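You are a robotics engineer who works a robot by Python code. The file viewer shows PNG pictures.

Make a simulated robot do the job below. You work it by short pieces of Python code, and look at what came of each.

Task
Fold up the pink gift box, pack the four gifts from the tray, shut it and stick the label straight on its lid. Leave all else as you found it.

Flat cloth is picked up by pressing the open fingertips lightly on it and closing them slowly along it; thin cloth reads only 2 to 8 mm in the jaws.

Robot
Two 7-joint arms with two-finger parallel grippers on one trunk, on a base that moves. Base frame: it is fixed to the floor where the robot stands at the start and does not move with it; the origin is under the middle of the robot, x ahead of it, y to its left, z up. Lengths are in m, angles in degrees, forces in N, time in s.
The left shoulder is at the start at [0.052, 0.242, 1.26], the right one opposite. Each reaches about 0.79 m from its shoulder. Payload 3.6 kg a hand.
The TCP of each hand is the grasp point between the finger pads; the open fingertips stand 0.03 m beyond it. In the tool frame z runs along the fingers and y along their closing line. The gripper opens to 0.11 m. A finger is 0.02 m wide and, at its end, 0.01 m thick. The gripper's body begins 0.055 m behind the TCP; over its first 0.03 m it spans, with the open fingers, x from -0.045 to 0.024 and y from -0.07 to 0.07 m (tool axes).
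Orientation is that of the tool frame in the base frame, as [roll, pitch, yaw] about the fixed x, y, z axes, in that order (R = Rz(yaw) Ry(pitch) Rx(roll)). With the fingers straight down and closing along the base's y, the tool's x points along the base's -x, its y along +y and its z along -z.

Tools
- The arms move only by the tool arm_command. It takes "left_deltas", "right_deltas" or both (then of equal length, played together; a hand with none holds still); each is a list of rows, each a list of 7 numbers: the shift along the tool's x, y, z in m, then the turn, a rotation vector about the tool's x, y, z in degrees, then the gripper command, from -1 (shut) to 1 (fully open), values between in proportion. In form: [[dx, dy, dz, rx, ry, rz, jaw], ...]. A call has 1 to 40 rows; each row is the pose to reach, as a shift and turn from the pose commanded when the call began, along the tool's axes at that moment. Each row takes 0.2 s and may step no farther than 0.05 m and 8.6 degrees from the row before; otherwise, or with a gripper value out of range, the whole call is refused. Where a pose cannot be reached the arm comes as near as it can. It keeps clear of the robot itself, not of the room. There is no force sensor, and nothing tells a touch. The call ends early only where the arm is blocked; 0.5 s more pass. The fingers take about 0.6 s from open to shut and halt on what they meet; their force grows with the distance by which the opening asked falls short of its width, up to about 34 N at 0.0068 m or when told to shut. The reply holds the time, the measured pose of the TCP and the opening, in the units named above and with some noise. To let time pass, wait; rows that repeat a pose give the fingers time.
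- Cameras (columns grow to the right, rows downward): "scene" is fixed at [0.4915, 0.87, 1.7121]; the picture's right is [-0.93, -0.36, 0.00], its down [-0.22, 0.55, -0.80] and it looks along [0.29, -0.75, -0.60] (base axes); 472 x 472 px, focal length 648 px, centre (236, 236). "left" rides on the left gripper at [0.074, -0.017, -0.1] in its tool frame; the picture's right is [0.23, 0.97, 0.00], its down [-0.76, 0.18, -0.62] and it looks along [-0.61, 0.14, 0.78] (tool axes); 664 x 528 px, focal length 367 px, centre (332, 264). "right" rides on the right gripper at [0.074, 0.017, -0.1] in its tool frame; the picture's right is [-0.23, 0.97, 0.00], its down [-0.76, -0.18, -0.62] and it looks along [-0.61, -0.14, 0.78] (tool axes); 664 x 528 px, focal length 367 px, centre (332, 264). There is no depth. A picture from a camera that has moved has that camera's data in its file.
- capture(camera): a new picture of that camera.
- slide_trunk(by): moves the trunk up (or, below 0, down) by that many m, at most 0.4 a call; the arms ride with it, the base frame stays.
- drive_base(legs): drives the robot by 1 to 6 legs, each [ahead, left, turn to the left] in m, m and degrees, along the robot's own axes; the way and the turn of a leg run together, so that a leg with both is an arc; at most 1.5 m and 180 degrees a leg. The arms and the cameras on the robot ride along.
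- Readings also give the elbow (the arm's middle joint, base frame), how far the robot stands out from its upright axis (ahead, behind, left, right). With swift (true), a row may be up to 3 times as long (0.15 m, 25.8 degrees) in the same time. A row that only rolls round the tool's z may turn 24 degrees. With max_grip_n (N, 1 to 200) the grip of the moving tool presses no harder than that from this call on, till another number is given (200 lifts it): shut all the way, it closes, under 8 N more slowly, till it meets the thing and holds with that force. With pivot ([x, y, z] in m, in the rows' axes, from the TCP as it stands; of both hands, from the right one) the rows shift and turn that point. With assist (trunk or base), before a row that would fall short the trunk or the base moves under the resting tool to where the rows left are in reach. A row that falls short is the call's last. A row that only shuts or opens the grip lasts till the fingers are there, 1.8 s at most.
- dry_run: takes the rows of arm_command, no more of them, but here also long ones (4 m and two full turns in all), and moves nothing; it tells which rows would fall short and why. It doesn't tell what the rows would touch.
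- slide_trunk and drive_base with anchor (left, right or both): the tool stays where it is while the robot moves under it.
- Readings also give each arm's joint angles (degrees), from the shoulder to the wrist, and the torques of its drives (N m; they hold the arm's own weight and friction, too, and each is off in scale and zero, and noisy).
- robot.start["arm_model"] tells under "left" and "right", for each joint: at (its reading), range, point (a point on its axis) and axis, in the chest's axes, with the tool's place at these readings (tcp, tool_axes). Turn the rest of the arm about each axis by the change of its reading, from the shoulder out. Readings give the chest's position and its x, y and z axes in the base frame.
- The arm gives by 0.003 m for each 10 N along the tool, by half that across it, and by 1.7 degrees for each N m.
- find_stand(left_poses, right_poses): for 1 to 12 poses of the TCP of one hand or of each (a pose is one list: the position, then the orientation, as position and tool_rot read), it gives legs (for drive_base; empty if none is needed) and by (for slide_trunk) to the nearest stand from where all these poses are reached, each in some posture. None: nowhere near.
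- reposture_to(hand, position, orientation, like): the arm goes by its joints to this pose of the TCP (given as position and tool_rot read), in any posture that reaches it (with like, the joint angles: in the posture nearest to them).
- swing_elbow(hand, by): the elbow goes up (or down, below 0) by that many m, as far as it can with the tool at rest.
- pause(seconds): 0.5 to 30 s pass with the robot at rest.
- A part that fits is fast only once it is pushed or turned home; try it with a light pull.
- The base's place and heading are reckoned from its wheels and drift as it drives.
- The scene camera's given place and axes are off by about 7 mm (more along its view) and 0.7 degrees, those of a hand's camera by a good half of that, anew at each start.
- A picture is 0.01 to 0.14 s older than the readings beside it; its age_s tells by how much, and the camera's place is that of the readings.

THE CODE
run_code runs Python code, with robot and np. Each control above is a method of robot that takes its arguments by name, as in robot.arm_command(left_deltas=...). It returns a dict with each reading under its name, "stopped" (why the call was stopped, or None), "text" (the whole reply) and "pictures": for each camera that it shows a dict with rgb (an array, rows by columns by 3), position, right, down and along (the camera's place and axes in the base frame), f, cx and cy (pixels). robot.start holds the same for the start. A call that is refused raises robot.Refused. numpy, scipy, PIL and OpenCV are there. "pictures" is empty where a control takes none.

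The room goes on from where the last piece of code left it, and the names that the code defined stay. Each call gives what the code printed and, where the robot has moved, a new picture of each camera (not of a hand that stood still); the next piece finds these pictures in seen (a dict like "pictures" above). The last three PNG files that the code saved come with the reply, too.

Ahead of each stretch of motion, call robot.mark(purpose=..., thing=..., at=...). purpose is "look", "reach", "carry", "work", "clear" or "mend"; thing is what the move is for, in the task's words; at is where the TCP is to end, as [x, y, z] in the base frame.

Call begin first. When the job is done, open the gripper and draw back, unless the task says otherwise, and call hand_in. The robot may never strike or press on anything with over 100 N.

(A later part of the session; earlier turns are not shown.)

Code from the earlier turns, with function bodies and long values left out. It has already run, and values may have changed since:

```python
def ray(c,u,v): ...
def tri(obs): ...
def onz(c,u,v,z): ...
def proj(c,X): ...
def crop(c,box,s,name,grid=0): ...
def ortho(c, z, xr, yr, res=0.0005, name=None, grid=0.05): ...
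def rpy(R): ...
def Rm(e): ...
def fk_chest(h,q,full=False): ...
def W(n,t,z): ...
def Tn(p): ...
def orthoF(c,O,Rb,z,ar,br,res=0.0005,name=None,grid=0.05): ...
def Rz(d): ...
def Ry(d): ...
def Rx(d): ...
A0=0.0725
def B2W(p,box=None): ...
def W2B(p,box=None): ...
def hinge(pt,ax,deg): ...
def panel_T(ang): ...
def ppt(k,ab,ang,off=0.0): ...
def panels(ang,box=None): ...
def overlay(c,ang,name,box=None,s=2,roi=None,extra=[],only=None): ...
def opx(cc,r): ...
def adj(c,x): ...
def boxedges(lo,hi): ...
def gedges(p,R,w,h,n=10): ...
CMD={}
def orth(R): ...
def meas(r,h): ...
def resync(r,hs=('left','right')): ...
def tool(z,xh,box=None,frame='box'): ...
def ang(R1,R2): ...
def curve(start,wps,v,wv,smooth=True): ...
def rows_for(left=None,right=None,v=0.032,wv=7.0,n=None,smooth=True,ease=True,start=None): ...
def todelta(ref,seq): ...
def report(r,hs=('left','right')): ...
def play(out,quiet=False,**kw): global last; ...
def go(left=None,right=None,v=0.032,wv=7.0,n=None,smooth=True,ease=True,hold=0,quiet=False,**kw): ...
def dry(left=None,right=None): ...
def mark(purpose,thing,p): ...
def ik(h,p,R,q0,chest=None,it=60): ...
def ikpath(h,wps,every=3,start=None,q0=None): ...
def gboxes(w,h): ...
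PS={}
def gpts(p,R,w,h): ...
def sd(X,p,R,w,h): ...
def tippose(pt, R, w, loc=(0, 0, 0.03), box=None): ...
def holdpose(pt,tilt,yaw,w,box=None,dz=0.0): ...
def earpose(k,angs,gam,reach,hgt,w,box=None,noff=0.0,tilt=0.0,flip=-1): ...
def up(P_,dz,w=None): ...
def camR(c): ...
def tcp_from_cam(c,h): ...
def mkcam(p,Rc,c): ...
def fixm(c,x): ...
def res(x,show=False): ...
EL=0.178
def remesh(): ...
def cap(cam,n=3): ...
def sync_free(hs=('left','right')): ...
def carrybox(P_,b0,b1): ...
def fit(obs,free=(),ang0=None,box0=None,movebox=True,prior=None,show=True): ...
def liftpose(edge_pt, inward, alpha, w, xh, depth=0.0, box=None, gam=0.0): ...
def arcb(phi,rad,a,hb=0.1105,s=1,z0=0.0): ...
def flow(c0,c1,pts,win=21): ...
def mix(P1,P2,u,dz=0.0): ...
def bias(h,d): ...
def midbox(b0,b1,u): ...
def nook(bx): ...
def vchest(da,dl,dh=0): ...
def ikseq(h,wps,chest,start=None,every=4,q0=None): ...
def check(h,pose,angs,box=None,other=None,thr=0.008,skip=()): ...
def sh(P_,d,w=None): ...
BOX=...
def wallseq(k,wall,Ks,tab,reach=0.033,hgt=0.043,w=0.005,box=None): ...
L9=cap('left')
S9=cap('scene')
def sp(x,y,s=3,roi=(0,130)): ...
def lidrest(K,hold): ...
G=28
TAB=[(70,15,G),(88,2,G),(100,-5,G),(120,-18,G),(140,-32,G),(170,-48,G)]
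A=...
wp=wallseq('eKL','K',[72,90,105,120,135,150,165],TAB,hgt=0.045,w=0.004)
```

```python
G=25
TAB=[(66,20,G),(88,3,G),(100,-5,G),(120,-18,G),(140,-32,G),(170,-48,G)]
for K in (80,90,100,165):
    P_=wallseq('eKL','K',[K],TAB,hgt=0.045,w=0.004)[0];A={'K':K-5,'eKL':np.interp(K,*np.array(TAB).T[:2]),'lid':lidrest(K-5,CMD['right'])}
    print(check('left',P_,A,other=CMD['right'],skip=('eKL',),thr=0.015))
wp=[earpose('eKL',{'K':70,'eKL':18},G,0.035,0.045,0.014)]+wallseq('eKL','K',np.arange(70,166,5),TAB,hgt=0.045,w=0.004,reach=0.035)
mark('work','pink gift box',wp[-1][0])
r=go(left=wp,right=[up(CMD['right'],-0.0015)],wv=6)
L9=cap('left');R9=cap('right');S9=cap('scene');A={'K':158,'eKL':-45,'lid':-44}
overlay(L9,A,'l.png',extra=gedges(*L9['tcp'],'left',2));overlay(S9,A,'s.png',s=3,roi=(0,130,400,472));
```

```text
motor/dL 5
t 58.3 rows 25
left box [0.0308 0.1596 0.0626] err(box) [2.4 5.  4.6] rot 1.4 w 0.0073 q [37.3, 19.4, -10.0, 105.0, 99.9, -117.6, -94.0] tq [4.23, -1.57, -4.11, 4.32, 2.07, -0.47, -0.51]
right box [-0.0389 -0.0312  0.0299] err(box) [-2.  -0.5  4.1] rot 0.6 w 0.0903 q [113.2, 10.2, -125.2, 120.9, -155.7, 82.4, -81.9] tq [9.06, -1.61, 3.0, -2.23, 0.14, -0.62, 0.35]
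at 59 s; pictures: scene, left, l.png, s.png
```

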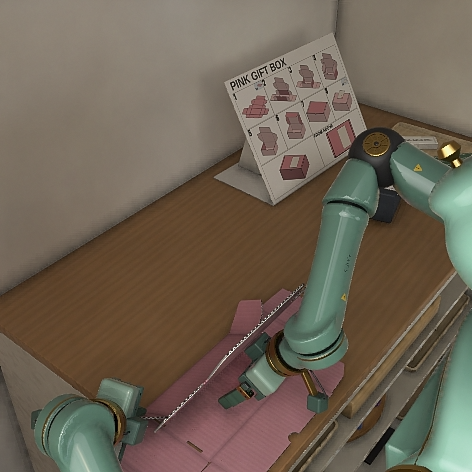

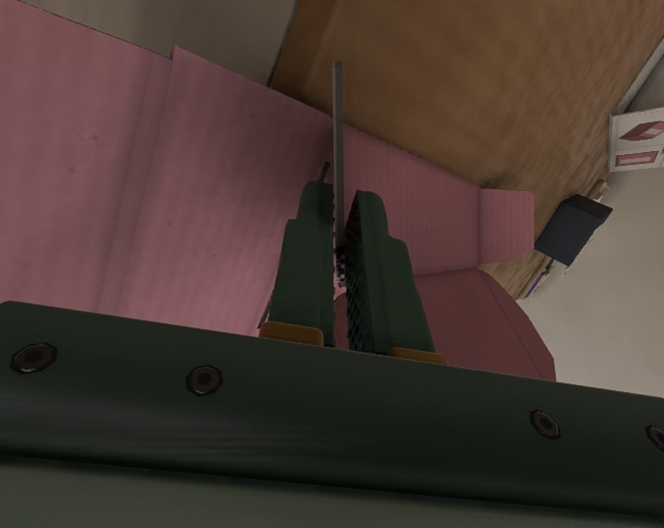

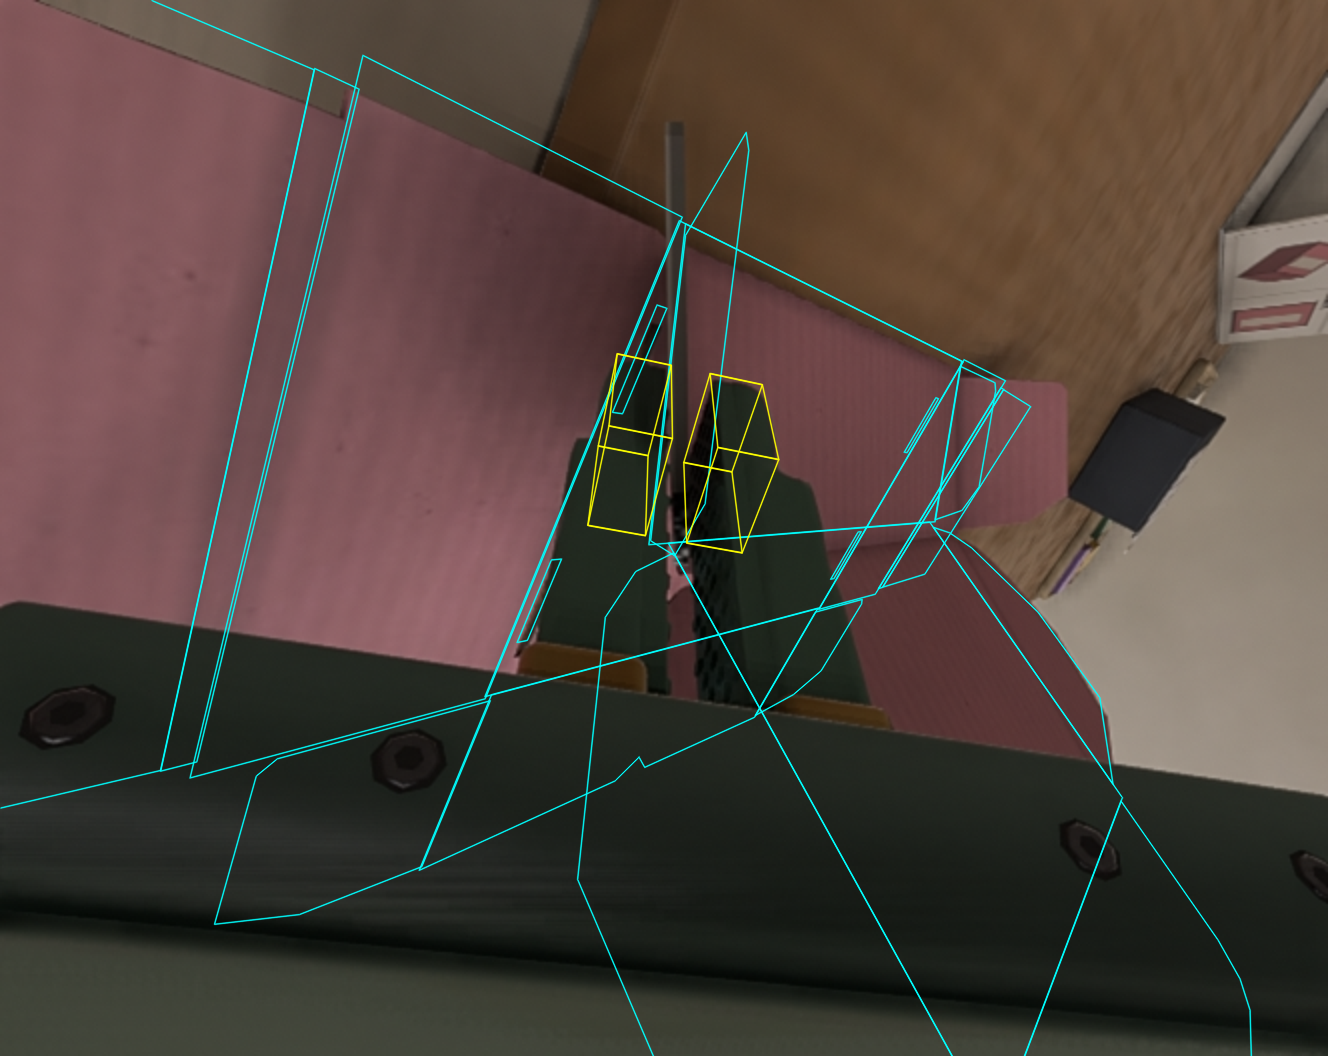

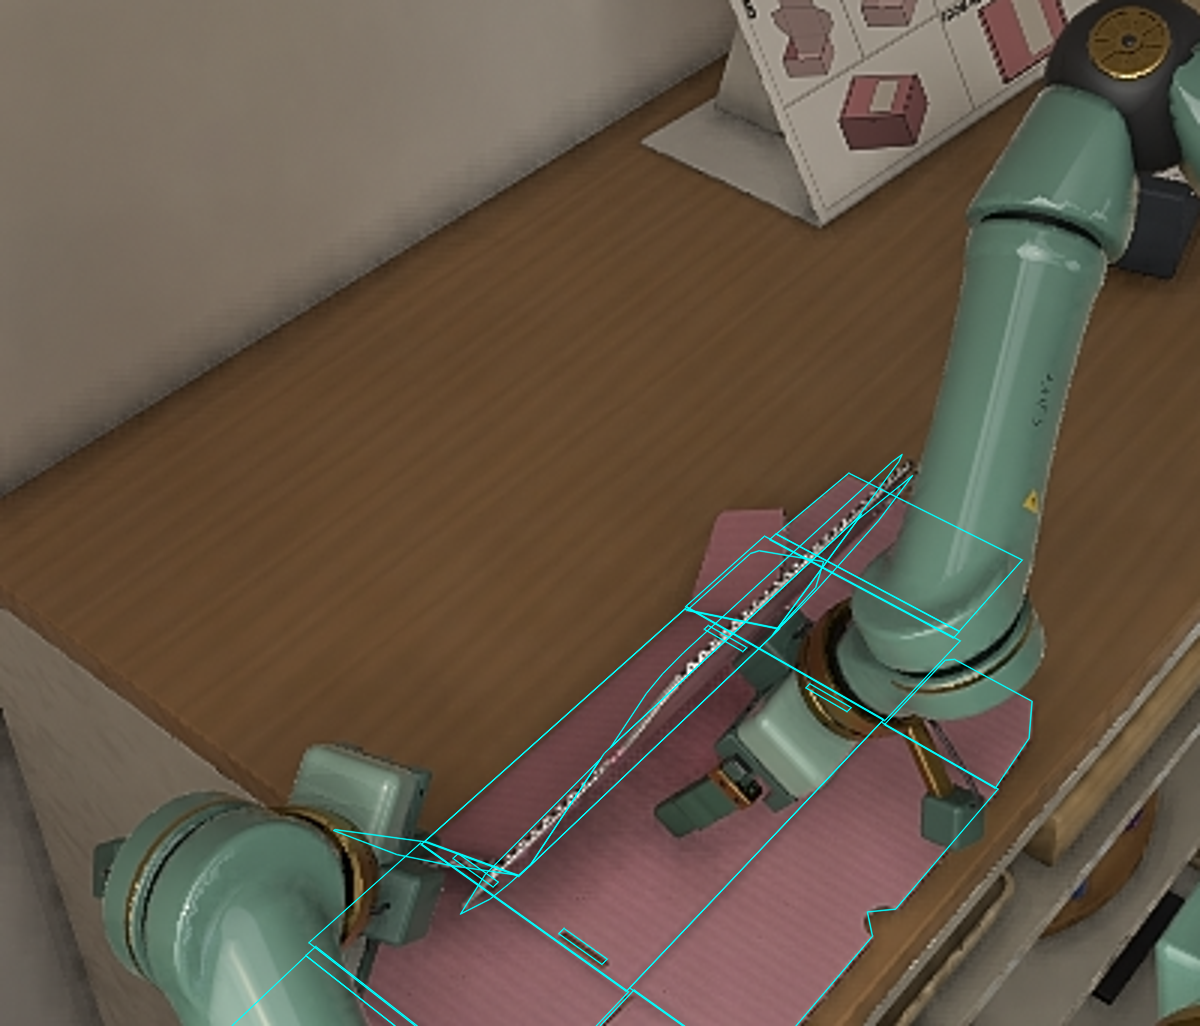

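```python
wp=[earpose('eKL',{'K':K,'eKL':e},G,0.037,0.045,w) for K,e,w in[(160,-44,0.008),(145,-35,0.012),(130,-25,0.016),(115,-15,0.02),(100,-6,0.026),(88,0,0.034)]]
r=go(left=wp,right=[up(CMD['right'],0.0015)],wv=7)
L9=cap('left');R9=cap('right');S9=cap('scene');A={'K':88}
overlay(L9,A,'l.png',extra=gedges(*L9['tcp'],'left',2));overlay(S9,A,'s.png',s=3,roi=(0,130,400,472));
```

```text
t 62.1 rows 14
left box [0.0753 0.1755 0.0593] err(box) [0.7 0.3 1.6] rot 0.4 w 0.0345 q [51.3, 25.4, -20.4, 68.3, 132.6, -109.8, -38.2] tq [15.86, 3.34, 3.52, 5.12, 0.79, 0.67, -0.17]
right box [-0.0385 -0.0298  0.0309] err(box) [-1.6  1.   3.6] rot 0.4 w 0.0905 q [113.2, 10.1, -125.1, 120.6, -155.4, 82.3, -82.0] tq [10.15, 0.25, 1.9, -1.24, 0.46, 0.19, 0.2]
at 62 s; pictures: scene, left, l.png, s.png
```

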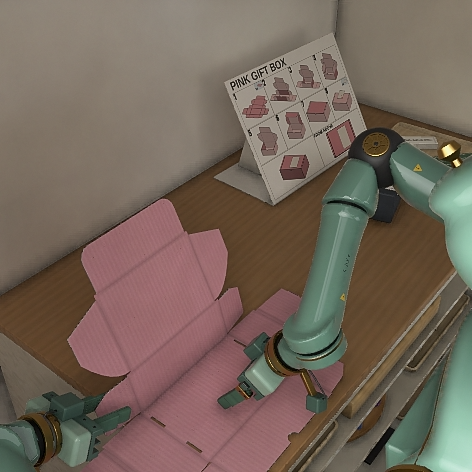

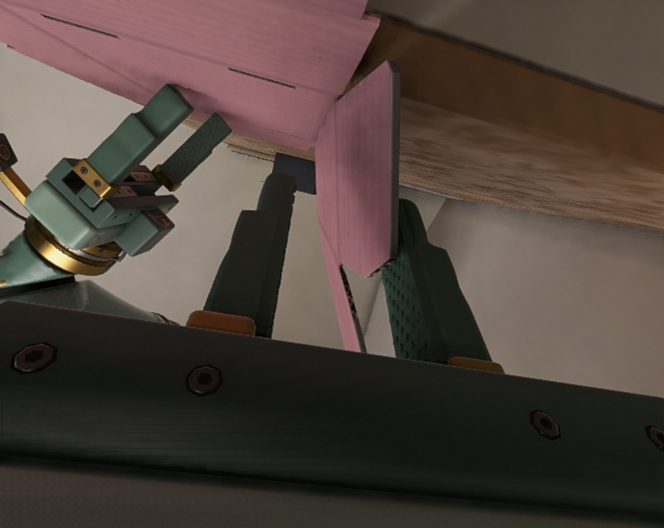

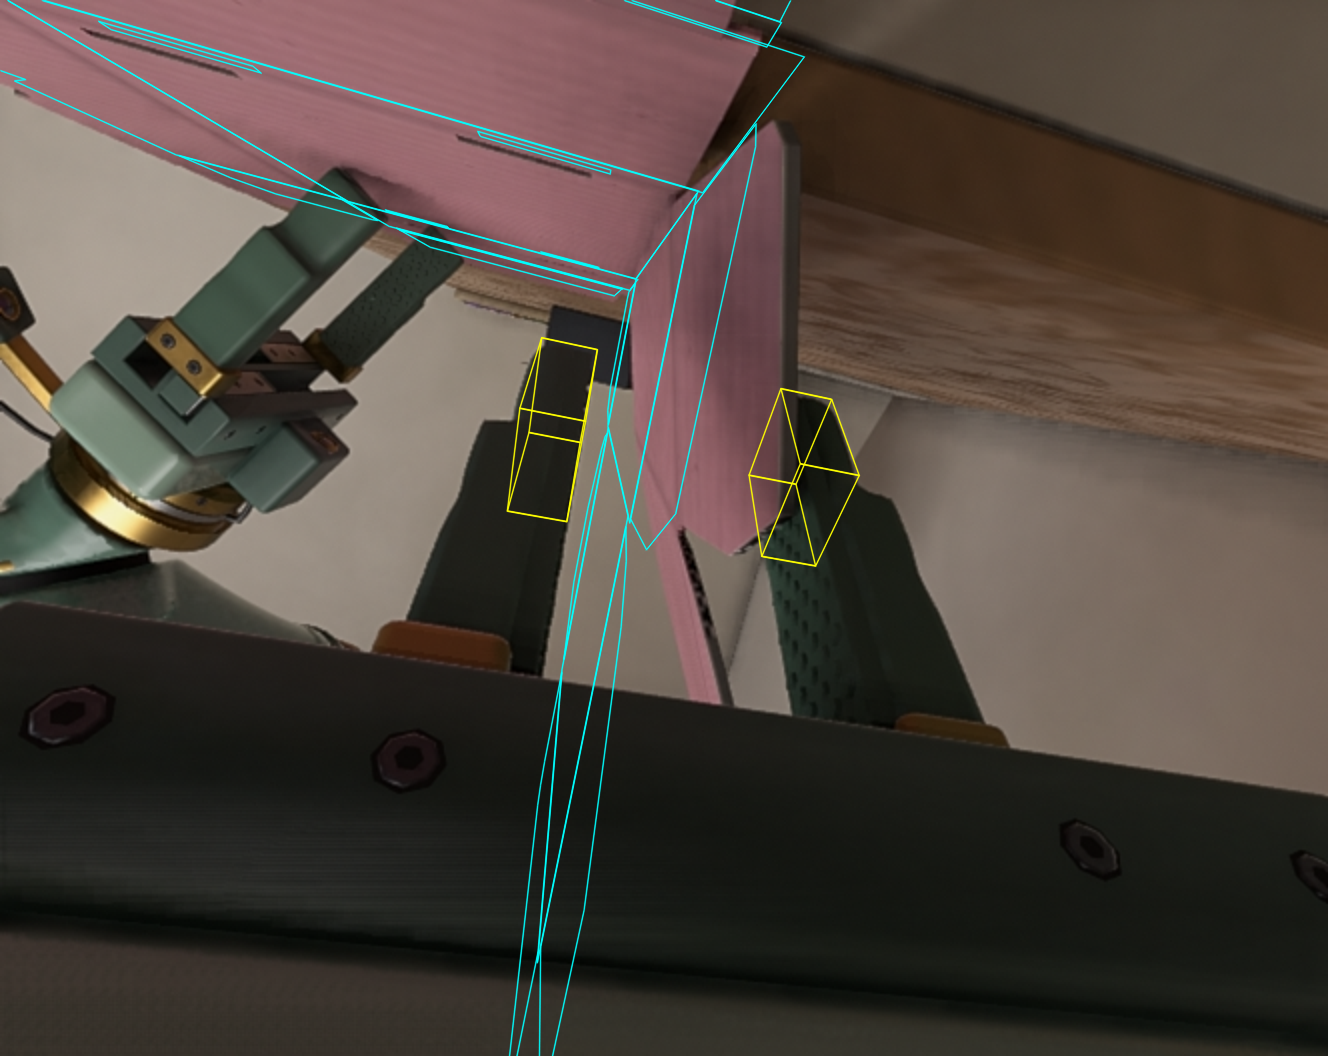

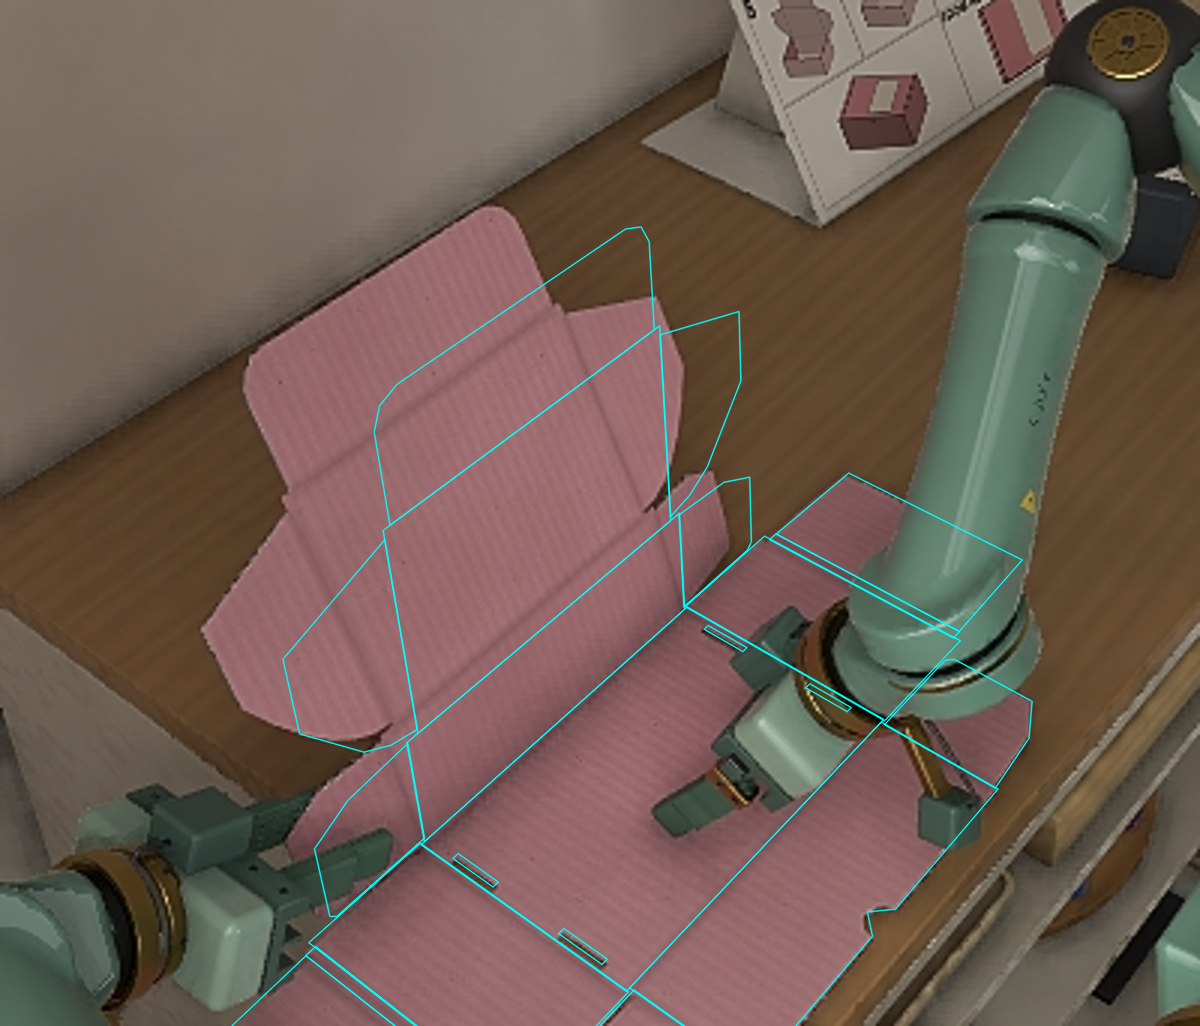

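```python
_,A=fit([(S9,'dL',(.26,.172),sp(202,630)),(S9,'dL',(.21,.172),sp(242,708)),(S9,'dR',(.26,-.172),sp(656,297)),(S9,'lid',(.29,.103),sp(283,497)),(S9,'lid',(.29,-.103),sp(560,305)),(S9,'eKR',(.132,-EL),sp(712,472)),(S9,'eKR',(.079,-EL),sp(729,548)),(S9,'K',(.15,-.111),sp(659,509)),(S9,'K',(.15,.111),sp(385,735)),(L9,'eKL',(.079,EL),(396,71),0),(L9,'eKL',(.132,EL),(395,258),0)],free=['K','lid','eKL','eKR'],ang0={'K':75},movebox=False)
overlay(L9,A,'l.png',extra=gedges(*L9['tcp'],'left',2));overlay(S9,A,'s.png',s=3,roi=(0,130,400,472));
print(check('left',L9['tcp'],A))
```

```text
box [0.6706 0.4379 0.8619] -17.01 shift [-0.0006  0.001 ] {'K': 74.2, 'lid': -9.9, 'eKL': -3.1, 'eKR': -13.2} res [3.3 1.3 1.9 1.7 1.5 1.5 3.5 1.9 1.7 2.9 1.1]
tip+/eKL -0, fin+/eKL 0
at 62 s; pictures: l.png, s.png
```

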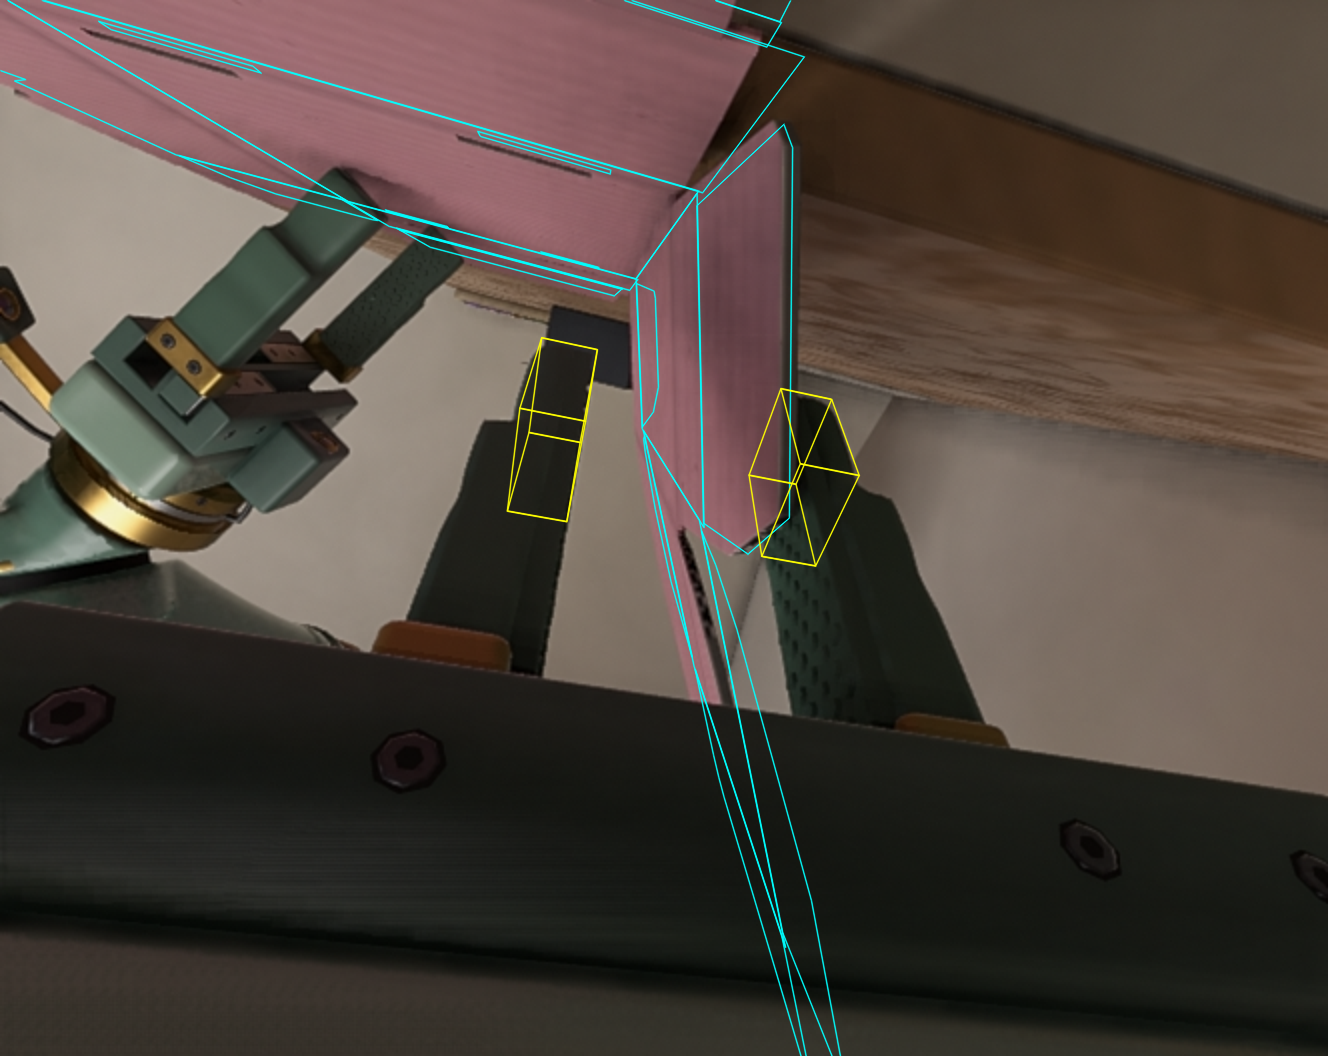

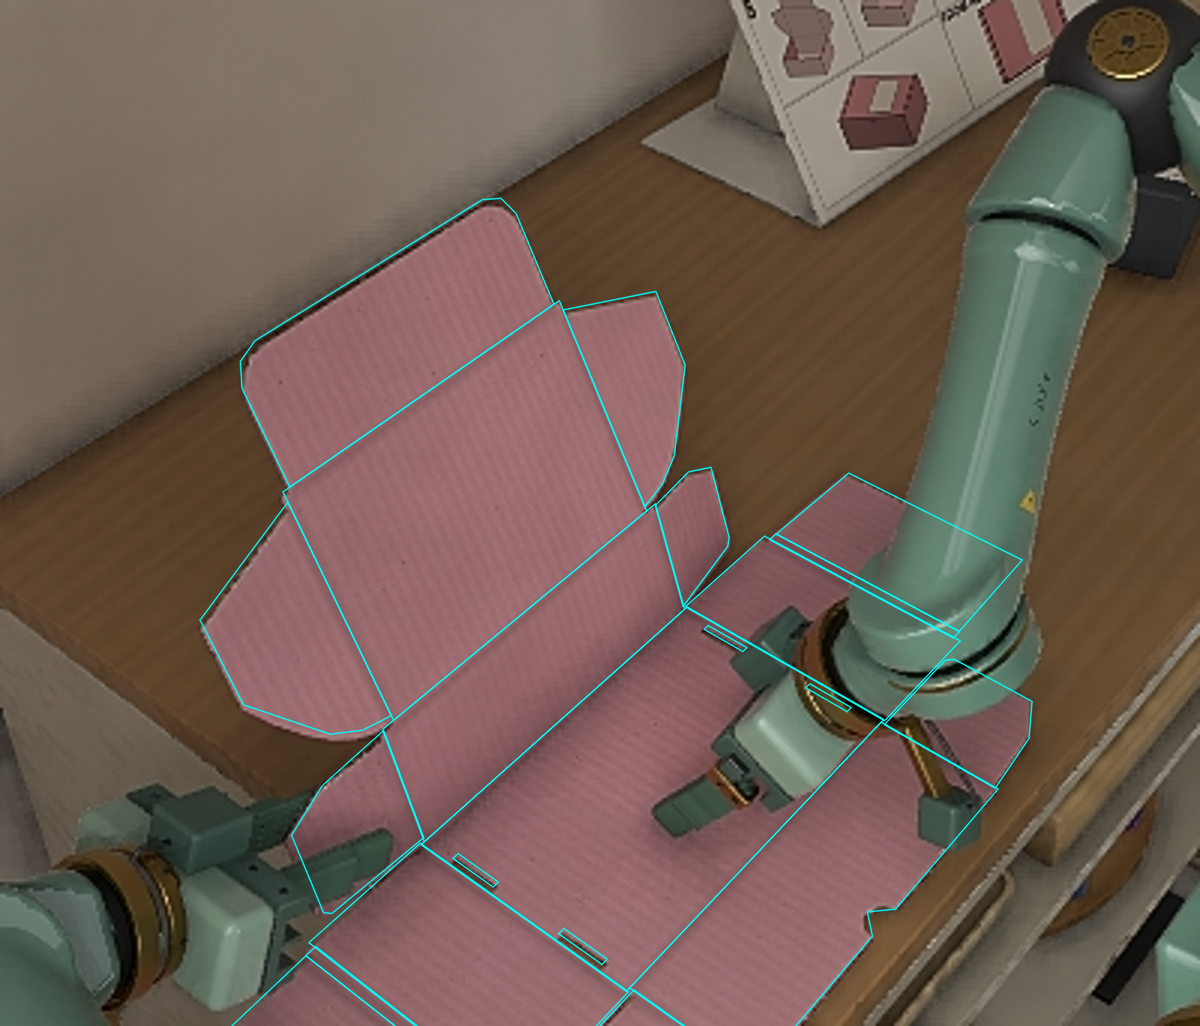

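```python
ST={'K':75,'lid':-10,'eKL':-5,'eKR':-13}
def dirtool(yaw,elev,side=1,flip=1,roll=0.0,box=None):
    # fingers point inward from the given side (1 left,-1 right), turned by yaw toward +a, elev above level; camera below (flip=1) or above
    y=np.radians(yaw);e=np.radians(elev);hz=np.array([np.sin(y),-side*np.cos(y),0])
    z=hz*np.cos(e)+np.array([0,0,-np.sin(e)]);x=-hz*np.sin(e)+np.array([0,0,-np.cos(e)])
    return tool(z,flip*x,box)@Rz(roll)
def touchpose(k,ab,angs,R,w,fing,box=None,half=0.0015,side=-1):
    # the fingertip (fing=+1/-1: one finger, 0: both) touches the outer (side=-1) or inner face of panel k near flat point ab
    T=panel_T(angs)[k];Rb=Rz((box or BOX)['yaw']);n=Rb@T[:3,2]*(-side)
    ys=(-w/2-.01,w/2+.01) if fing==0 else (fing*w/2,fing*(w/2+.01))
    C=np.array([[x,y,z] for x in(-.01,.01) for y in ys for z in(0.02,0.03)]);c=C.mean(0)
    d=((C-c)@R.T@n).max()+half
    return (B2W(ppt(k,ab,angs),box)-n*d-R@c,R,w)
Rn=dirtool(0,35);print(Rn.T@CMD['left'][1])
SW=[(0,0,30,0.040,0.040,0.050),(20,0,34,0.045,0.036,0.050),(45,2,40,0.045,0.030,0.050),(70,8,46,0.045,0.024,0.050),(95,15,52,0.042,0.020,0.050),(120,22,55,0.035,0.020,0.05),(145,30,56,0.03,0.020,0.05),(168,36,56,0.03,0.020,0.05)]
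wp=[]
for e,yw,el,w,m,rho in SW:
    A=dict(ST,eKL=e,K=ST['K']+np.interp(e,[0,40,90,168],[0,5,0,-6]));R=dirtool(yw,el)
    P_=touchpose('eKL',(A0+m,0.1105+rho),A,R,w,1);wp.append(P_)
    print(e,W2B(P_[0]),check('left',P_,A,other=CMD['right'],thr=0.008))
dry(left=wp);q=ikpath('left',wp)
```

```text
[[ 0.9844  0.0286 -0.1739]
 [-0.0316  0.9994 -0.0147]
 [ 0.1733  0.02    0.9847]]
0 [0.0668 0.1822 0.0488] tip+/eKL 0, fin+/eKL -1
20 [0.0458 0.1818 0.0507] tip+/eKL 2, fin+/eKL 5
45 [0.0239 0.173  0.0504] tip+/eKL 2
70 [0.007  0.1537 0.0509] tip+/eKL 2
95 [-0.0004  0.1273  0.0525] tip+/eKL 2
120 [0.0048 0.1014 0.0543] tip+/eKL 2
145 [0.0178 0.079  0.0525] tip+/eKL 3, OTHER body 26
168 [0.0347 0.0636 0.0473] tip+/eKL 3, OTHER body 18
every row is in reach
0 [  50.   26.  -21.   70.  130. -110.  -39.] e0.000 elbow [0.46 0.81 0.96] wrist [0.74 0.79 1.  ]
3 [  42.   34.  -27.  102.  112. -102.  -15.] e0.000 elbow [0.42 0.84 0.95] wrist [0.66 0.72 1.05]
6 [  48.   28.  -39.  110.   91. -102.   19.] e0.000 elbow [0.45 0.81 0.95] wrist [0.63 0.63 1.07]
8 [  50.   22.  -42.  106.   81. -102.   29.] e0.000 elbow [0.46 0.78 0.95] wrist [0.64 0.59 1.07]
at 62 s; pictures: scene
```

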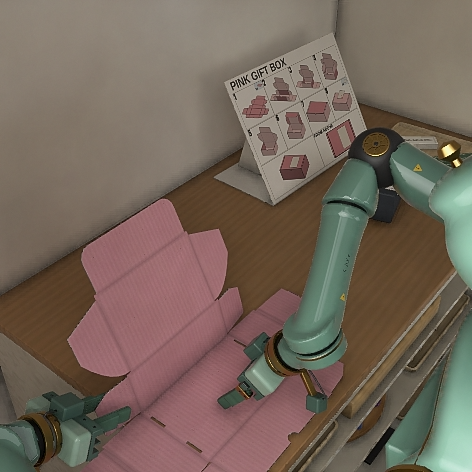

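```python
SW=[(20,0,33,0.043,0.038,0.050),(45,2,40,0.045,0.030,0.050),(70,8,46,0.045,0.024,0.050),(95,14,51,0.040,0.020,0.050),(120,20,54,0.03,0.020,0.05),(145,26,55,0.022,0.020,0.05),(168,31,55,0.02,0.020,0.05)]
wp=[]
for e,yw,el,w,m,rho in SW:
    A=dict(ST,eKL=e,K=ST['K']+np.interp(e,[0,40,90,168],[0,5,0,-8]));R=dirtool(yw,el)
    P_=touchpose('eKL',(A0+m,0.1105+rho),A,R,w,1);wp.append(P_)
    print(e,check('left',P_,A,other=CMD['right'],thr=0.008))
mark('work','pink gift box',wp[-1][0]);WPS=wp
r=go(left=wp,v=0.014,wv=5)
L9=cap('left');R9=cap('right');S9=cap('scene')
overlay(R9,A,'r.png',extra=gedges(*L9['tcp'],'left',2));overlay(L9,A,'l.png',extra=gedges(*L9['tcp'],'left',2));overlay(S9,A,'s.png',s=3,roi=(0,130,400,472));
```

```text
20 tip+/eKL 2, fin+/eKL 6
45 tip+/eKL 2
70 tip+/eKL 2
95 tip+/eKL 2
120 tip+/eKL 2
145 tip+/eKL 2, OTHER body 34
168 tip+/eKL 2, OTHER body 29
t 65.7 rows 14
left box [0.0401 0.07   0.0475] err(box) [-0.2  1.5  0.2] rot 0.2 w 0.0204 q [49.7, 21.9, -38.6, 103.7, 84.3, -102.1, 20.9] tq [13.99, 0.86, 4.88, 4.54, -0.1, 0.66, -0.19]
right box [-0.0381 -0.0298  0.0309] err(box) [-1.1  0.9  3.6] rot 0.4 w 0.0905 q [113.3, 10.1, -125.1, 120.6, -155.4, 82.3, -82.0] tq [9.55, -0.02, 1.89, -0.94, 0.58, 0.15, 0.23]
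at 66 s; pictures: scene, left, r.png, l.png, s.png
```

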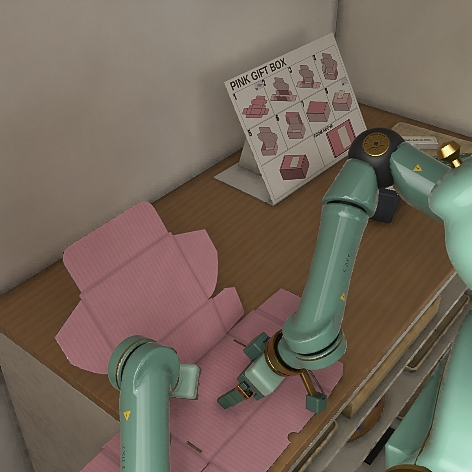

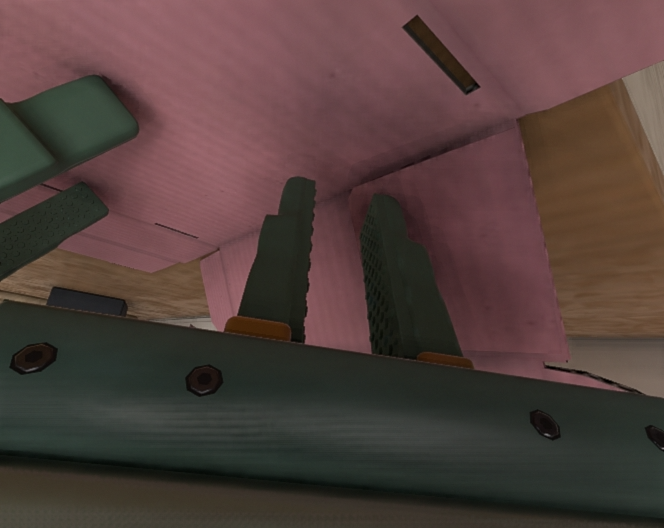

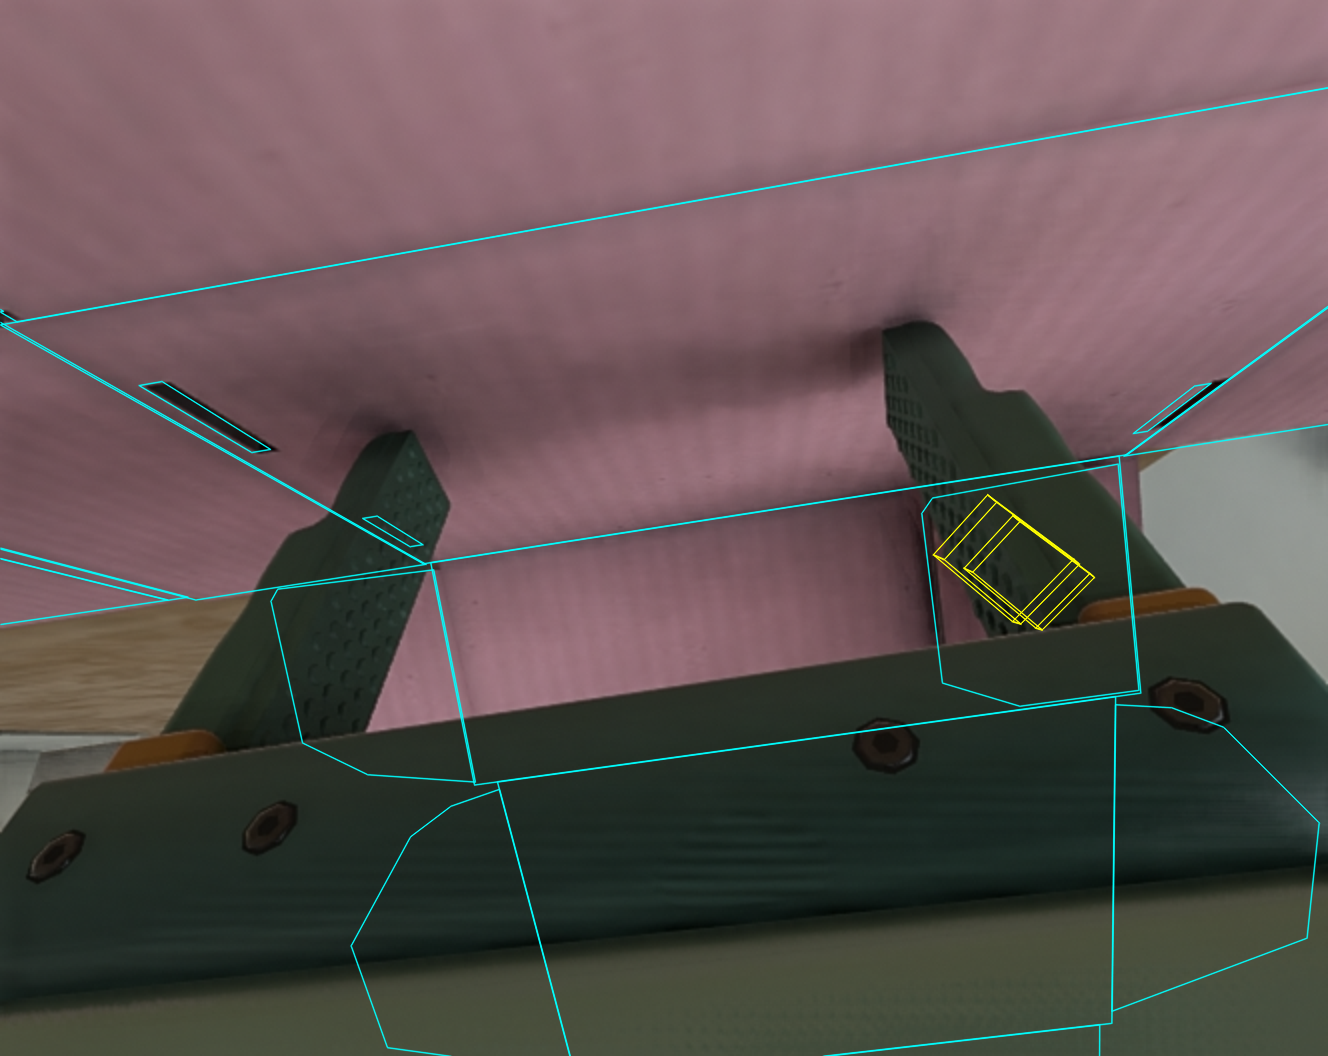

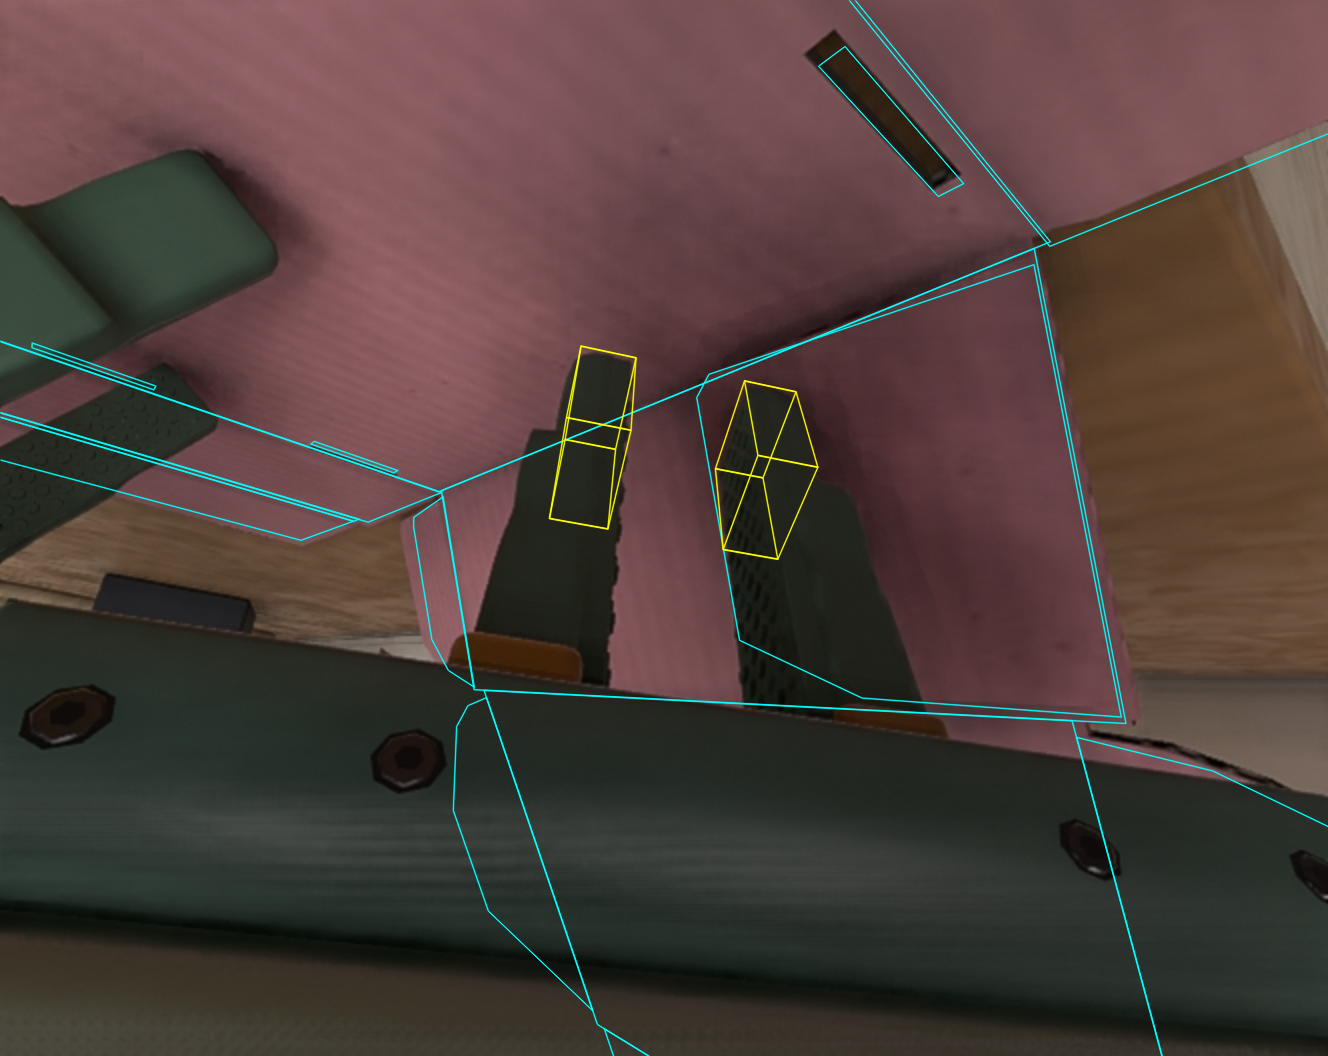

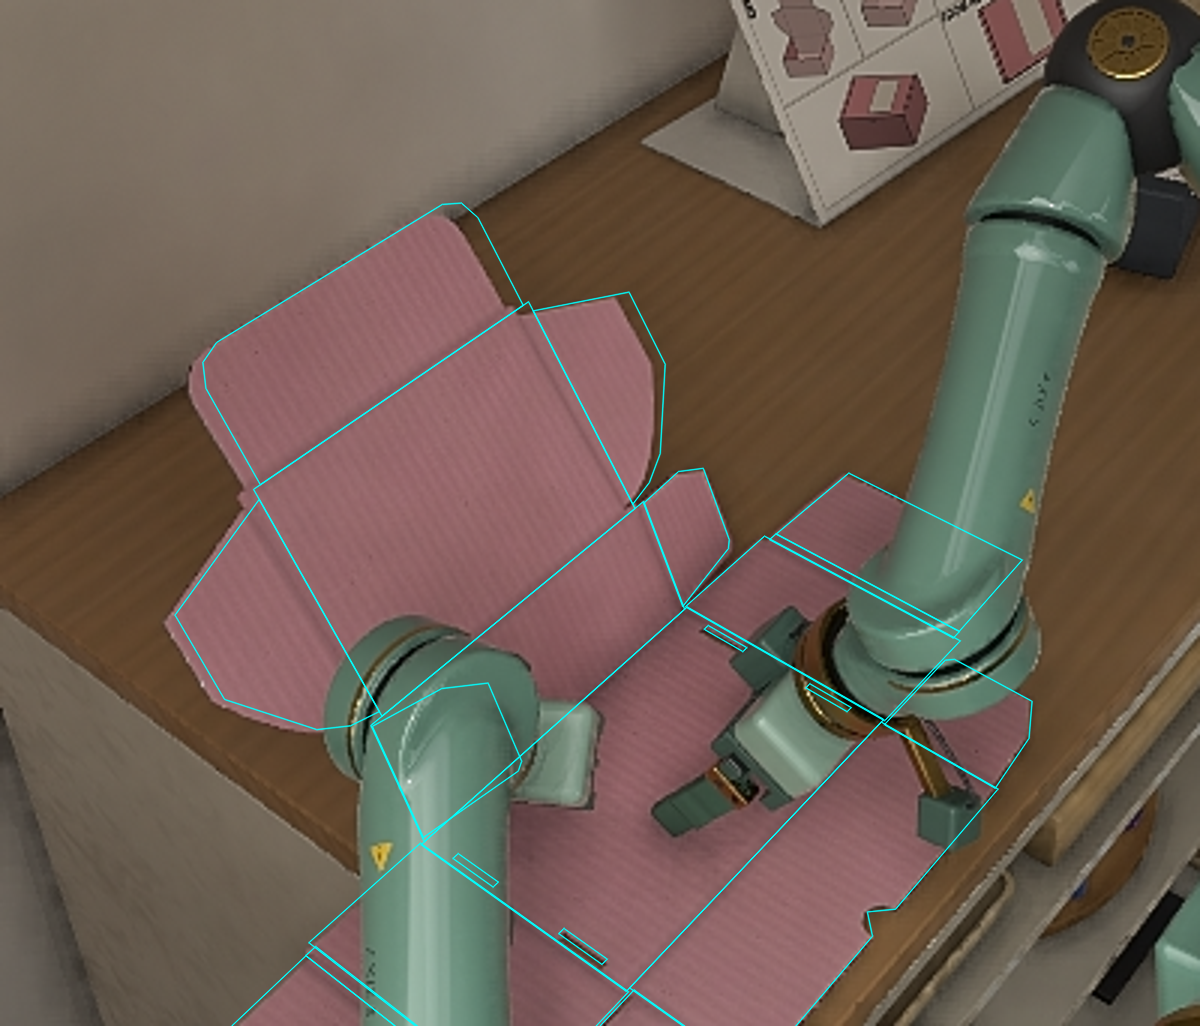

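```python
ST.update(eKL=85)
a0=-0.117
f1=liftpose((a0,0.215,0.02),(0,-1,0),45,0.05,(-1,0,0))
f2=liftpose((a0,0.187,-0.012),(0,-1,0),58,0.045,(-1,0,0))
f3=liftpose((a0,0.160,-0.008),(0,-1,0),60,0.04,(-1,0,0))
f4=liftpose((a0,0.148,0.010),(0,-1,0),62,0.02,(-1,0,0))
def holdpose2(pt,tilt,yaw,w,dz=0.0,box=None,roll=0):
    return holdpose(pt,tilt,yaw,w,box,dz)
HR2=holdpose((0.022,-0.035),5,0,0.08,dz=-0.003)
for G in (0,10,20):
    TABF=[(0,27,G),(30,27,G),(66,18,G),(88,3,G),(100,-5,G),(120,-18,G),(140,-32,G),(170,-48,G)]
    tab=np.array(TABF,float);Fs=[0,20,40,60,80,100,120,135,150,165]
    FP=[earpose('eFL',{'F':F,'eFL':np.interp(F,tab[:,0],tab[:,1])},G,0.035,0.045,0.004,flip=1) for F in Fs]
    print('G',G)
    for F,P_ in zip(Fs,FP):
        A=dict(ST,F=F-5*(F>0),eFL=np.interp(F,tab[:,0],tab[:,1]));m=check('left',P_,A,other=HR2,skip=('eFL',),thr=0.008)+' | '+check('right',HR2,A,skip=('base',),thr=0.008)
        if F>70 or F==0: print(F,m)
    q=ikpath('left',[WPS[2],f1,f2,f3,f4]+FP,every=6)
ikpath('right',[HR2])
```

```text
G 0
0  | tip+/table -1, tip-/table -1
80 motor/iL 1, flange/iL 7 | tip+/table -1, tip-/table -1
100 motor/iL -3, flange/iL 7 | tip+/table -1, tip-/table -1
120 body/iL 4 | tip+/table -1, tip-/table -1
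135  | tip+/table -1, tip-/table -1
150  | tip+/table -1, tip-/table -1
165  | tip+/table -1, tip-/table -1
0 [  48.   24.  -36.  104.   88. -100.   15.] e0.000 elbow [0.45 0.79 0.94] wrist [0.65 0.62 1.06]
6 [ 40.  43. -27. 107. 117. -98.   5.] e0.000 elbow [0.39 0.88 0.97] wrist [0.64 0.75 1.05]
12 [ 30.  60. -26. 120. 124. -87.  40.] e0.000 elbow [0.33 0.94 1.01] wrist [0.57 0.79 1.06]
18 [ 19.  56. -26. 117. 128. -73.  43.] e0.000 elbow [0.3  0.92 0.98] wrist [0.55 0.78 0.98]
24 [ 37.  52. -39. 102. 151. -90.  71.] e0.000 elbow [0.36 0.91 0.98] wrist [0.62 0.78 0.98]
30 [ 32.  44. -33.  90. 164. -96. 102.] e0.000 elbow [0.36 0.88 0.95] wrist [0.64 0.8  0.92]
36 [ 16.  50. -24. 105. 151. -64. 126.] e0.000 elbow [0.3  0.9  0.95] wrist [0.57 0.8  0.92]
42 [ 73.  71. -91. 121. 129. -20. 172.] e0.000 elbow [0.36 0.96 1.1 ] wrist [0.55 0.76 1.  ]
46 [ 126.   49. -147.  118.  163.  -15.  172.] e0.004 elbow [0.46 0.9  1.23] wrist [0.6  0.73 1.05]
G 10
0  | tip+/table -1, tip-/table -1
80  | tip+/table -1, tip-/table -1
100  | tip+/table -1, tip-/table -1
120  | tip+/table -1, tip-/table -1
135  | tip+/table -1, tip-/table -1
150  | tip+/table -1, tip-/table -1
165  | tip+/table -1, tip-/table -1
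0 [  48.   24.  -36.  104.   88. -100.   15.] e0.000 elbow [0.45 0.79 0.94] wrist [0.65 0.62 1.06]
6 [ 40.  43. -27. 107. 117. -98.   4.] e0.000 elbow [0.39 0.88 0.97] wrist [0.64 0.75 1.05]
12 [ 30.  60. -26. 120. 124. -87.  40.] e0.000 elbow [0.33 0.94 1.01] wrist [0.57 0.79 1.06]
18 [ 19.  56. -26. 117. 128. -73.  43.] e0.000 elbow [0.3  0.92 0.98] wrist [0.55 0.78 0.98]
24 [ 28.  57. -32. 115. 134. -75.  69.] e0.000 elbow [0.33 0.93 0.99] wrist [0.58 0.77 1.  ]
30 [ 38.  52. -40.  98. 155. -85.  97.] e0.000 elbow [0.36 0.91 0.99] wrist [0.63 0.79 0.97]
36 [ 29.  57. -38. 105. 152. -63. 123.] e0.000 elbow [0.33 0.93 0.99] wrist [0.59 0.8  0.95]
42 [ 65.  69. -78. 117. 133. -37. 172.] e0.000 elbow [0.37 0.96 1.08] wrist [0.57 0.77 1.01]
47 [ 125.   45. -145.  109.  164.  -32.  172.] e0.038 elbow [0.47 0.89 1.24] wrist [0.63 0.73 1.06]
G 20
0  | tip+/table -1, tip-/table -1
80  | tip+/table -1, tip-/table -1
100  | tip+/table -1, tip-/table -1
120  | tip+/table -1, tip-/table -1
135  | tip+/table -1, tip-/table -1
150  | tip+/table -1, tip-/table -1
165  | tip+/table -1, tip-/table -1
0 [  48.   24.  -36.  104.   88. -100.   15.] e0.000 elbow [0.45 0.79 0.94] wrist [0.65 0.62 1.06]
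6 [ 40.  43. -27. 107. 117. -98.   4.] e0.000 elbow [0.39 0.88 0.97] wrist [0.64 0.75 1.05]
12 [ 31.  60. -26. 119. 124. -87.  39.] e0.000 elbow [0.33 0.94 1.01] wrist [0.57 0.79 1.06]
18 [ 19.  56. -26. 117. 127. -73.  43.] e0.000 elbow [0.3  0.93 0.98] wrist [0.55 0.78 0.98]
24 [ 12.  60. -22. 128. 111. -56.  63.] e0.000 elbow [0.28 0.94 0.99] wrist [0.51 0.76 1.  ]
30 [ 36.  56. -37. 110. 138. -78.  96.] e0.000 elbow [0.35 0.92 1.  ] wrist [0.6  0.78 1.01]
36 [ 36.  57. -41. 106. 145. -70. 123.] e0.000 elbow [0.35 0.93 1.  ] wrist [0.6  0.79 0.98]
42 [ 48.  63. -54. 112. 133. -57. 169.] e0.000 elbow [0.36 0.94 1.04] wrist [0.6  0.77 1.01]
48 [ 121.   43. -140.  102.  164.  -47.  172.] e0.059 elbow [0.48 0.88 1.23] wrist [0.66 0.72 1.06]
49 [ 122.   40. -141.   99.  164.  -51.  172.] e0.078 elbow [0.49 0.87 1.23] wrist [0.67 0.72 1.06]
0 [ 112.   11. -124.  117. -150.   79.  -86.] e0.000 elbow [0.57 0.16 1.21] wrist [0.54 0.4  1.05]
3 [ 110.   13. -118.   99. -119.   73. -112.] e0.000 elbow [0.57 0.15 1.2 ] wrist [0.63 0.4  1.07]
5 [ 108.   12. -116.   87. -107.   77. -127.] e0.000 elbow [0.58 0.16 1.19] wrist [0.68 0.4  1.08]
at 66 s; pictures: none, as the robot has not moved
```

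```python
G=25
def fr(P_,g): return P_
def forkin(k,sa,sb,G,hgt=0.045):
    # approach under a flat overhanging ear with the fork turned by G
    R5_=earpose(k,{k:28},G,0.035,hgt,0.004)[1];out=[]
    for e,b,z,w in[(40,0.225,0.015,0.045),(32,0.19,-0.014,0.045),(30,0.162,-0.009,0.04),(28,0.149,0.009,0.02)]:
        R=earpose(k,{k:e},G,0.035,hgt,w)[1];s=-np.sign(R[2,1])
        out.append(tippose((sa*(A0+hgt+(b-0.145)*np.tan(np.radians(G))*0.8),sb*b,z),R,w,loc=(0,s*w/2,0.03)))
    return out
FI=forkin('eFL',-1,1,G)
TABF=[(0,27,G),(30,27,G),(66,18,G),(88,3,G),(100,-5,G),(120,-18,G),(140,-32,G),(170,-48,G)]
Fs=[0,20,40,60,80,90,100,120,135,150,165]
FP=wallseq('eFL','F',Fs,TABF,reach=0.035,hgt=0.045,w=0.004)
for P_,e in zip(FI,(0,0,0,20)): print(W2B(P_[0]),check('left',P_,dict(ST,eFL=e),other=HR2))
for F,P_ in zip(Fs,FP):
    A=dict(ST,F=F-5*(F>0),eFL=np.interp(F,*np.array(TABF).T[:2]));print(F,check('left',P_,A,other=HR2,skip=('eFL',),thr=0.008))
back=[WPS[4],WPS[2]]
mid=mix(WPS[2],FI[0],0.35,0.02)
sq=rows_for(left=back+[mid,FI[0],FI[1]])['left']
for P_ in sq[5:]: 
    m=check('left',P_,ST,other=HR2)
    if m: print('way',W2B(P_[0]),m)
q=ikpath('left',back+[mid]+FI+FP,every=5)
dry(left=back+[mid]+FI+FP);dry(right=[up(CMD['right'],0.01),HR2])
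```

```text
[-0.16    0.2314  0.0497] 
[-0.147   0.2011  0.0195] 
[-0.1365  0.1755  0.0219] tip-/eFL -0, fin-/eFL 5
[-0.1317  0.1683  0.0306] tip-/eFL 1, fin-/eFL 1
0 
20 
40 
60 
80 
90 
100 
120 
135 
150 
165 
0 [  48.   25.  -38.  107.   88. -102.   18.] e0.000 elbow [0.45 0.79 0.95] wrist [0.65 0.62 1.07]
5 [  38.   37.  -23.  109.  110. -101.  -24.] e0.000 elbow [0.4  0.86 0.95] wrist [0.63 0.73 1.06]
10 [ 19.  43.  -8. 130. 104. -97. -54.] e0.000 elbow [0.32 0.88 0.94] wrist [0.54 0.75 1.07]
15 [ -10.   36.   16.  141.  104.  -93. -102.] e0.000 elbow [0.19 0.86 0.92] wrist [0.45 0.79 1.04]
20 [  -8.   19.    9.  134.  100.  -89. -127.] e0.000 elbow [0.19 0.77 0.87] wrist [0.46 0.76 0.97]
25 [ 10.  36.  -4. 127. 113. -95. -87.] e0.000 elbow [0.28 0.85 0.9 ] wrist [0.53 0.76 1.02]
30 [ 26.  43. -17. 112. 131. -97. -62.] e0.000 elbow [0.34 0.88 0.94] wrist [0.6  0.77 1.02]
35 [ 27.  46. -21. 108. 134. -88. -38.] e0.000 elbow [0.34 0.89 0.95] wrist [0.6  0.78 1.  ]
40 [ 33.  51. -29. 111. 128. -79.  -3.] e0.000 elbow [0.35 0.91 0.98] wrist [0.6  0.77 1.02]
45 [ 52.  50. -46. 105. 129. -89.  39.] e0.000 elbow [0.41 0.9  1.01] wrist [0.65 0.74 1.05]
48 [  63.   44.  -56.   96.  136. -100.   56.] e0.000 elbow [0.45 0.88 1.03] wrist [0.69 0.71 1.06]
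every row is in reach
every row is in reach
at 66 s; pictures: scene
```

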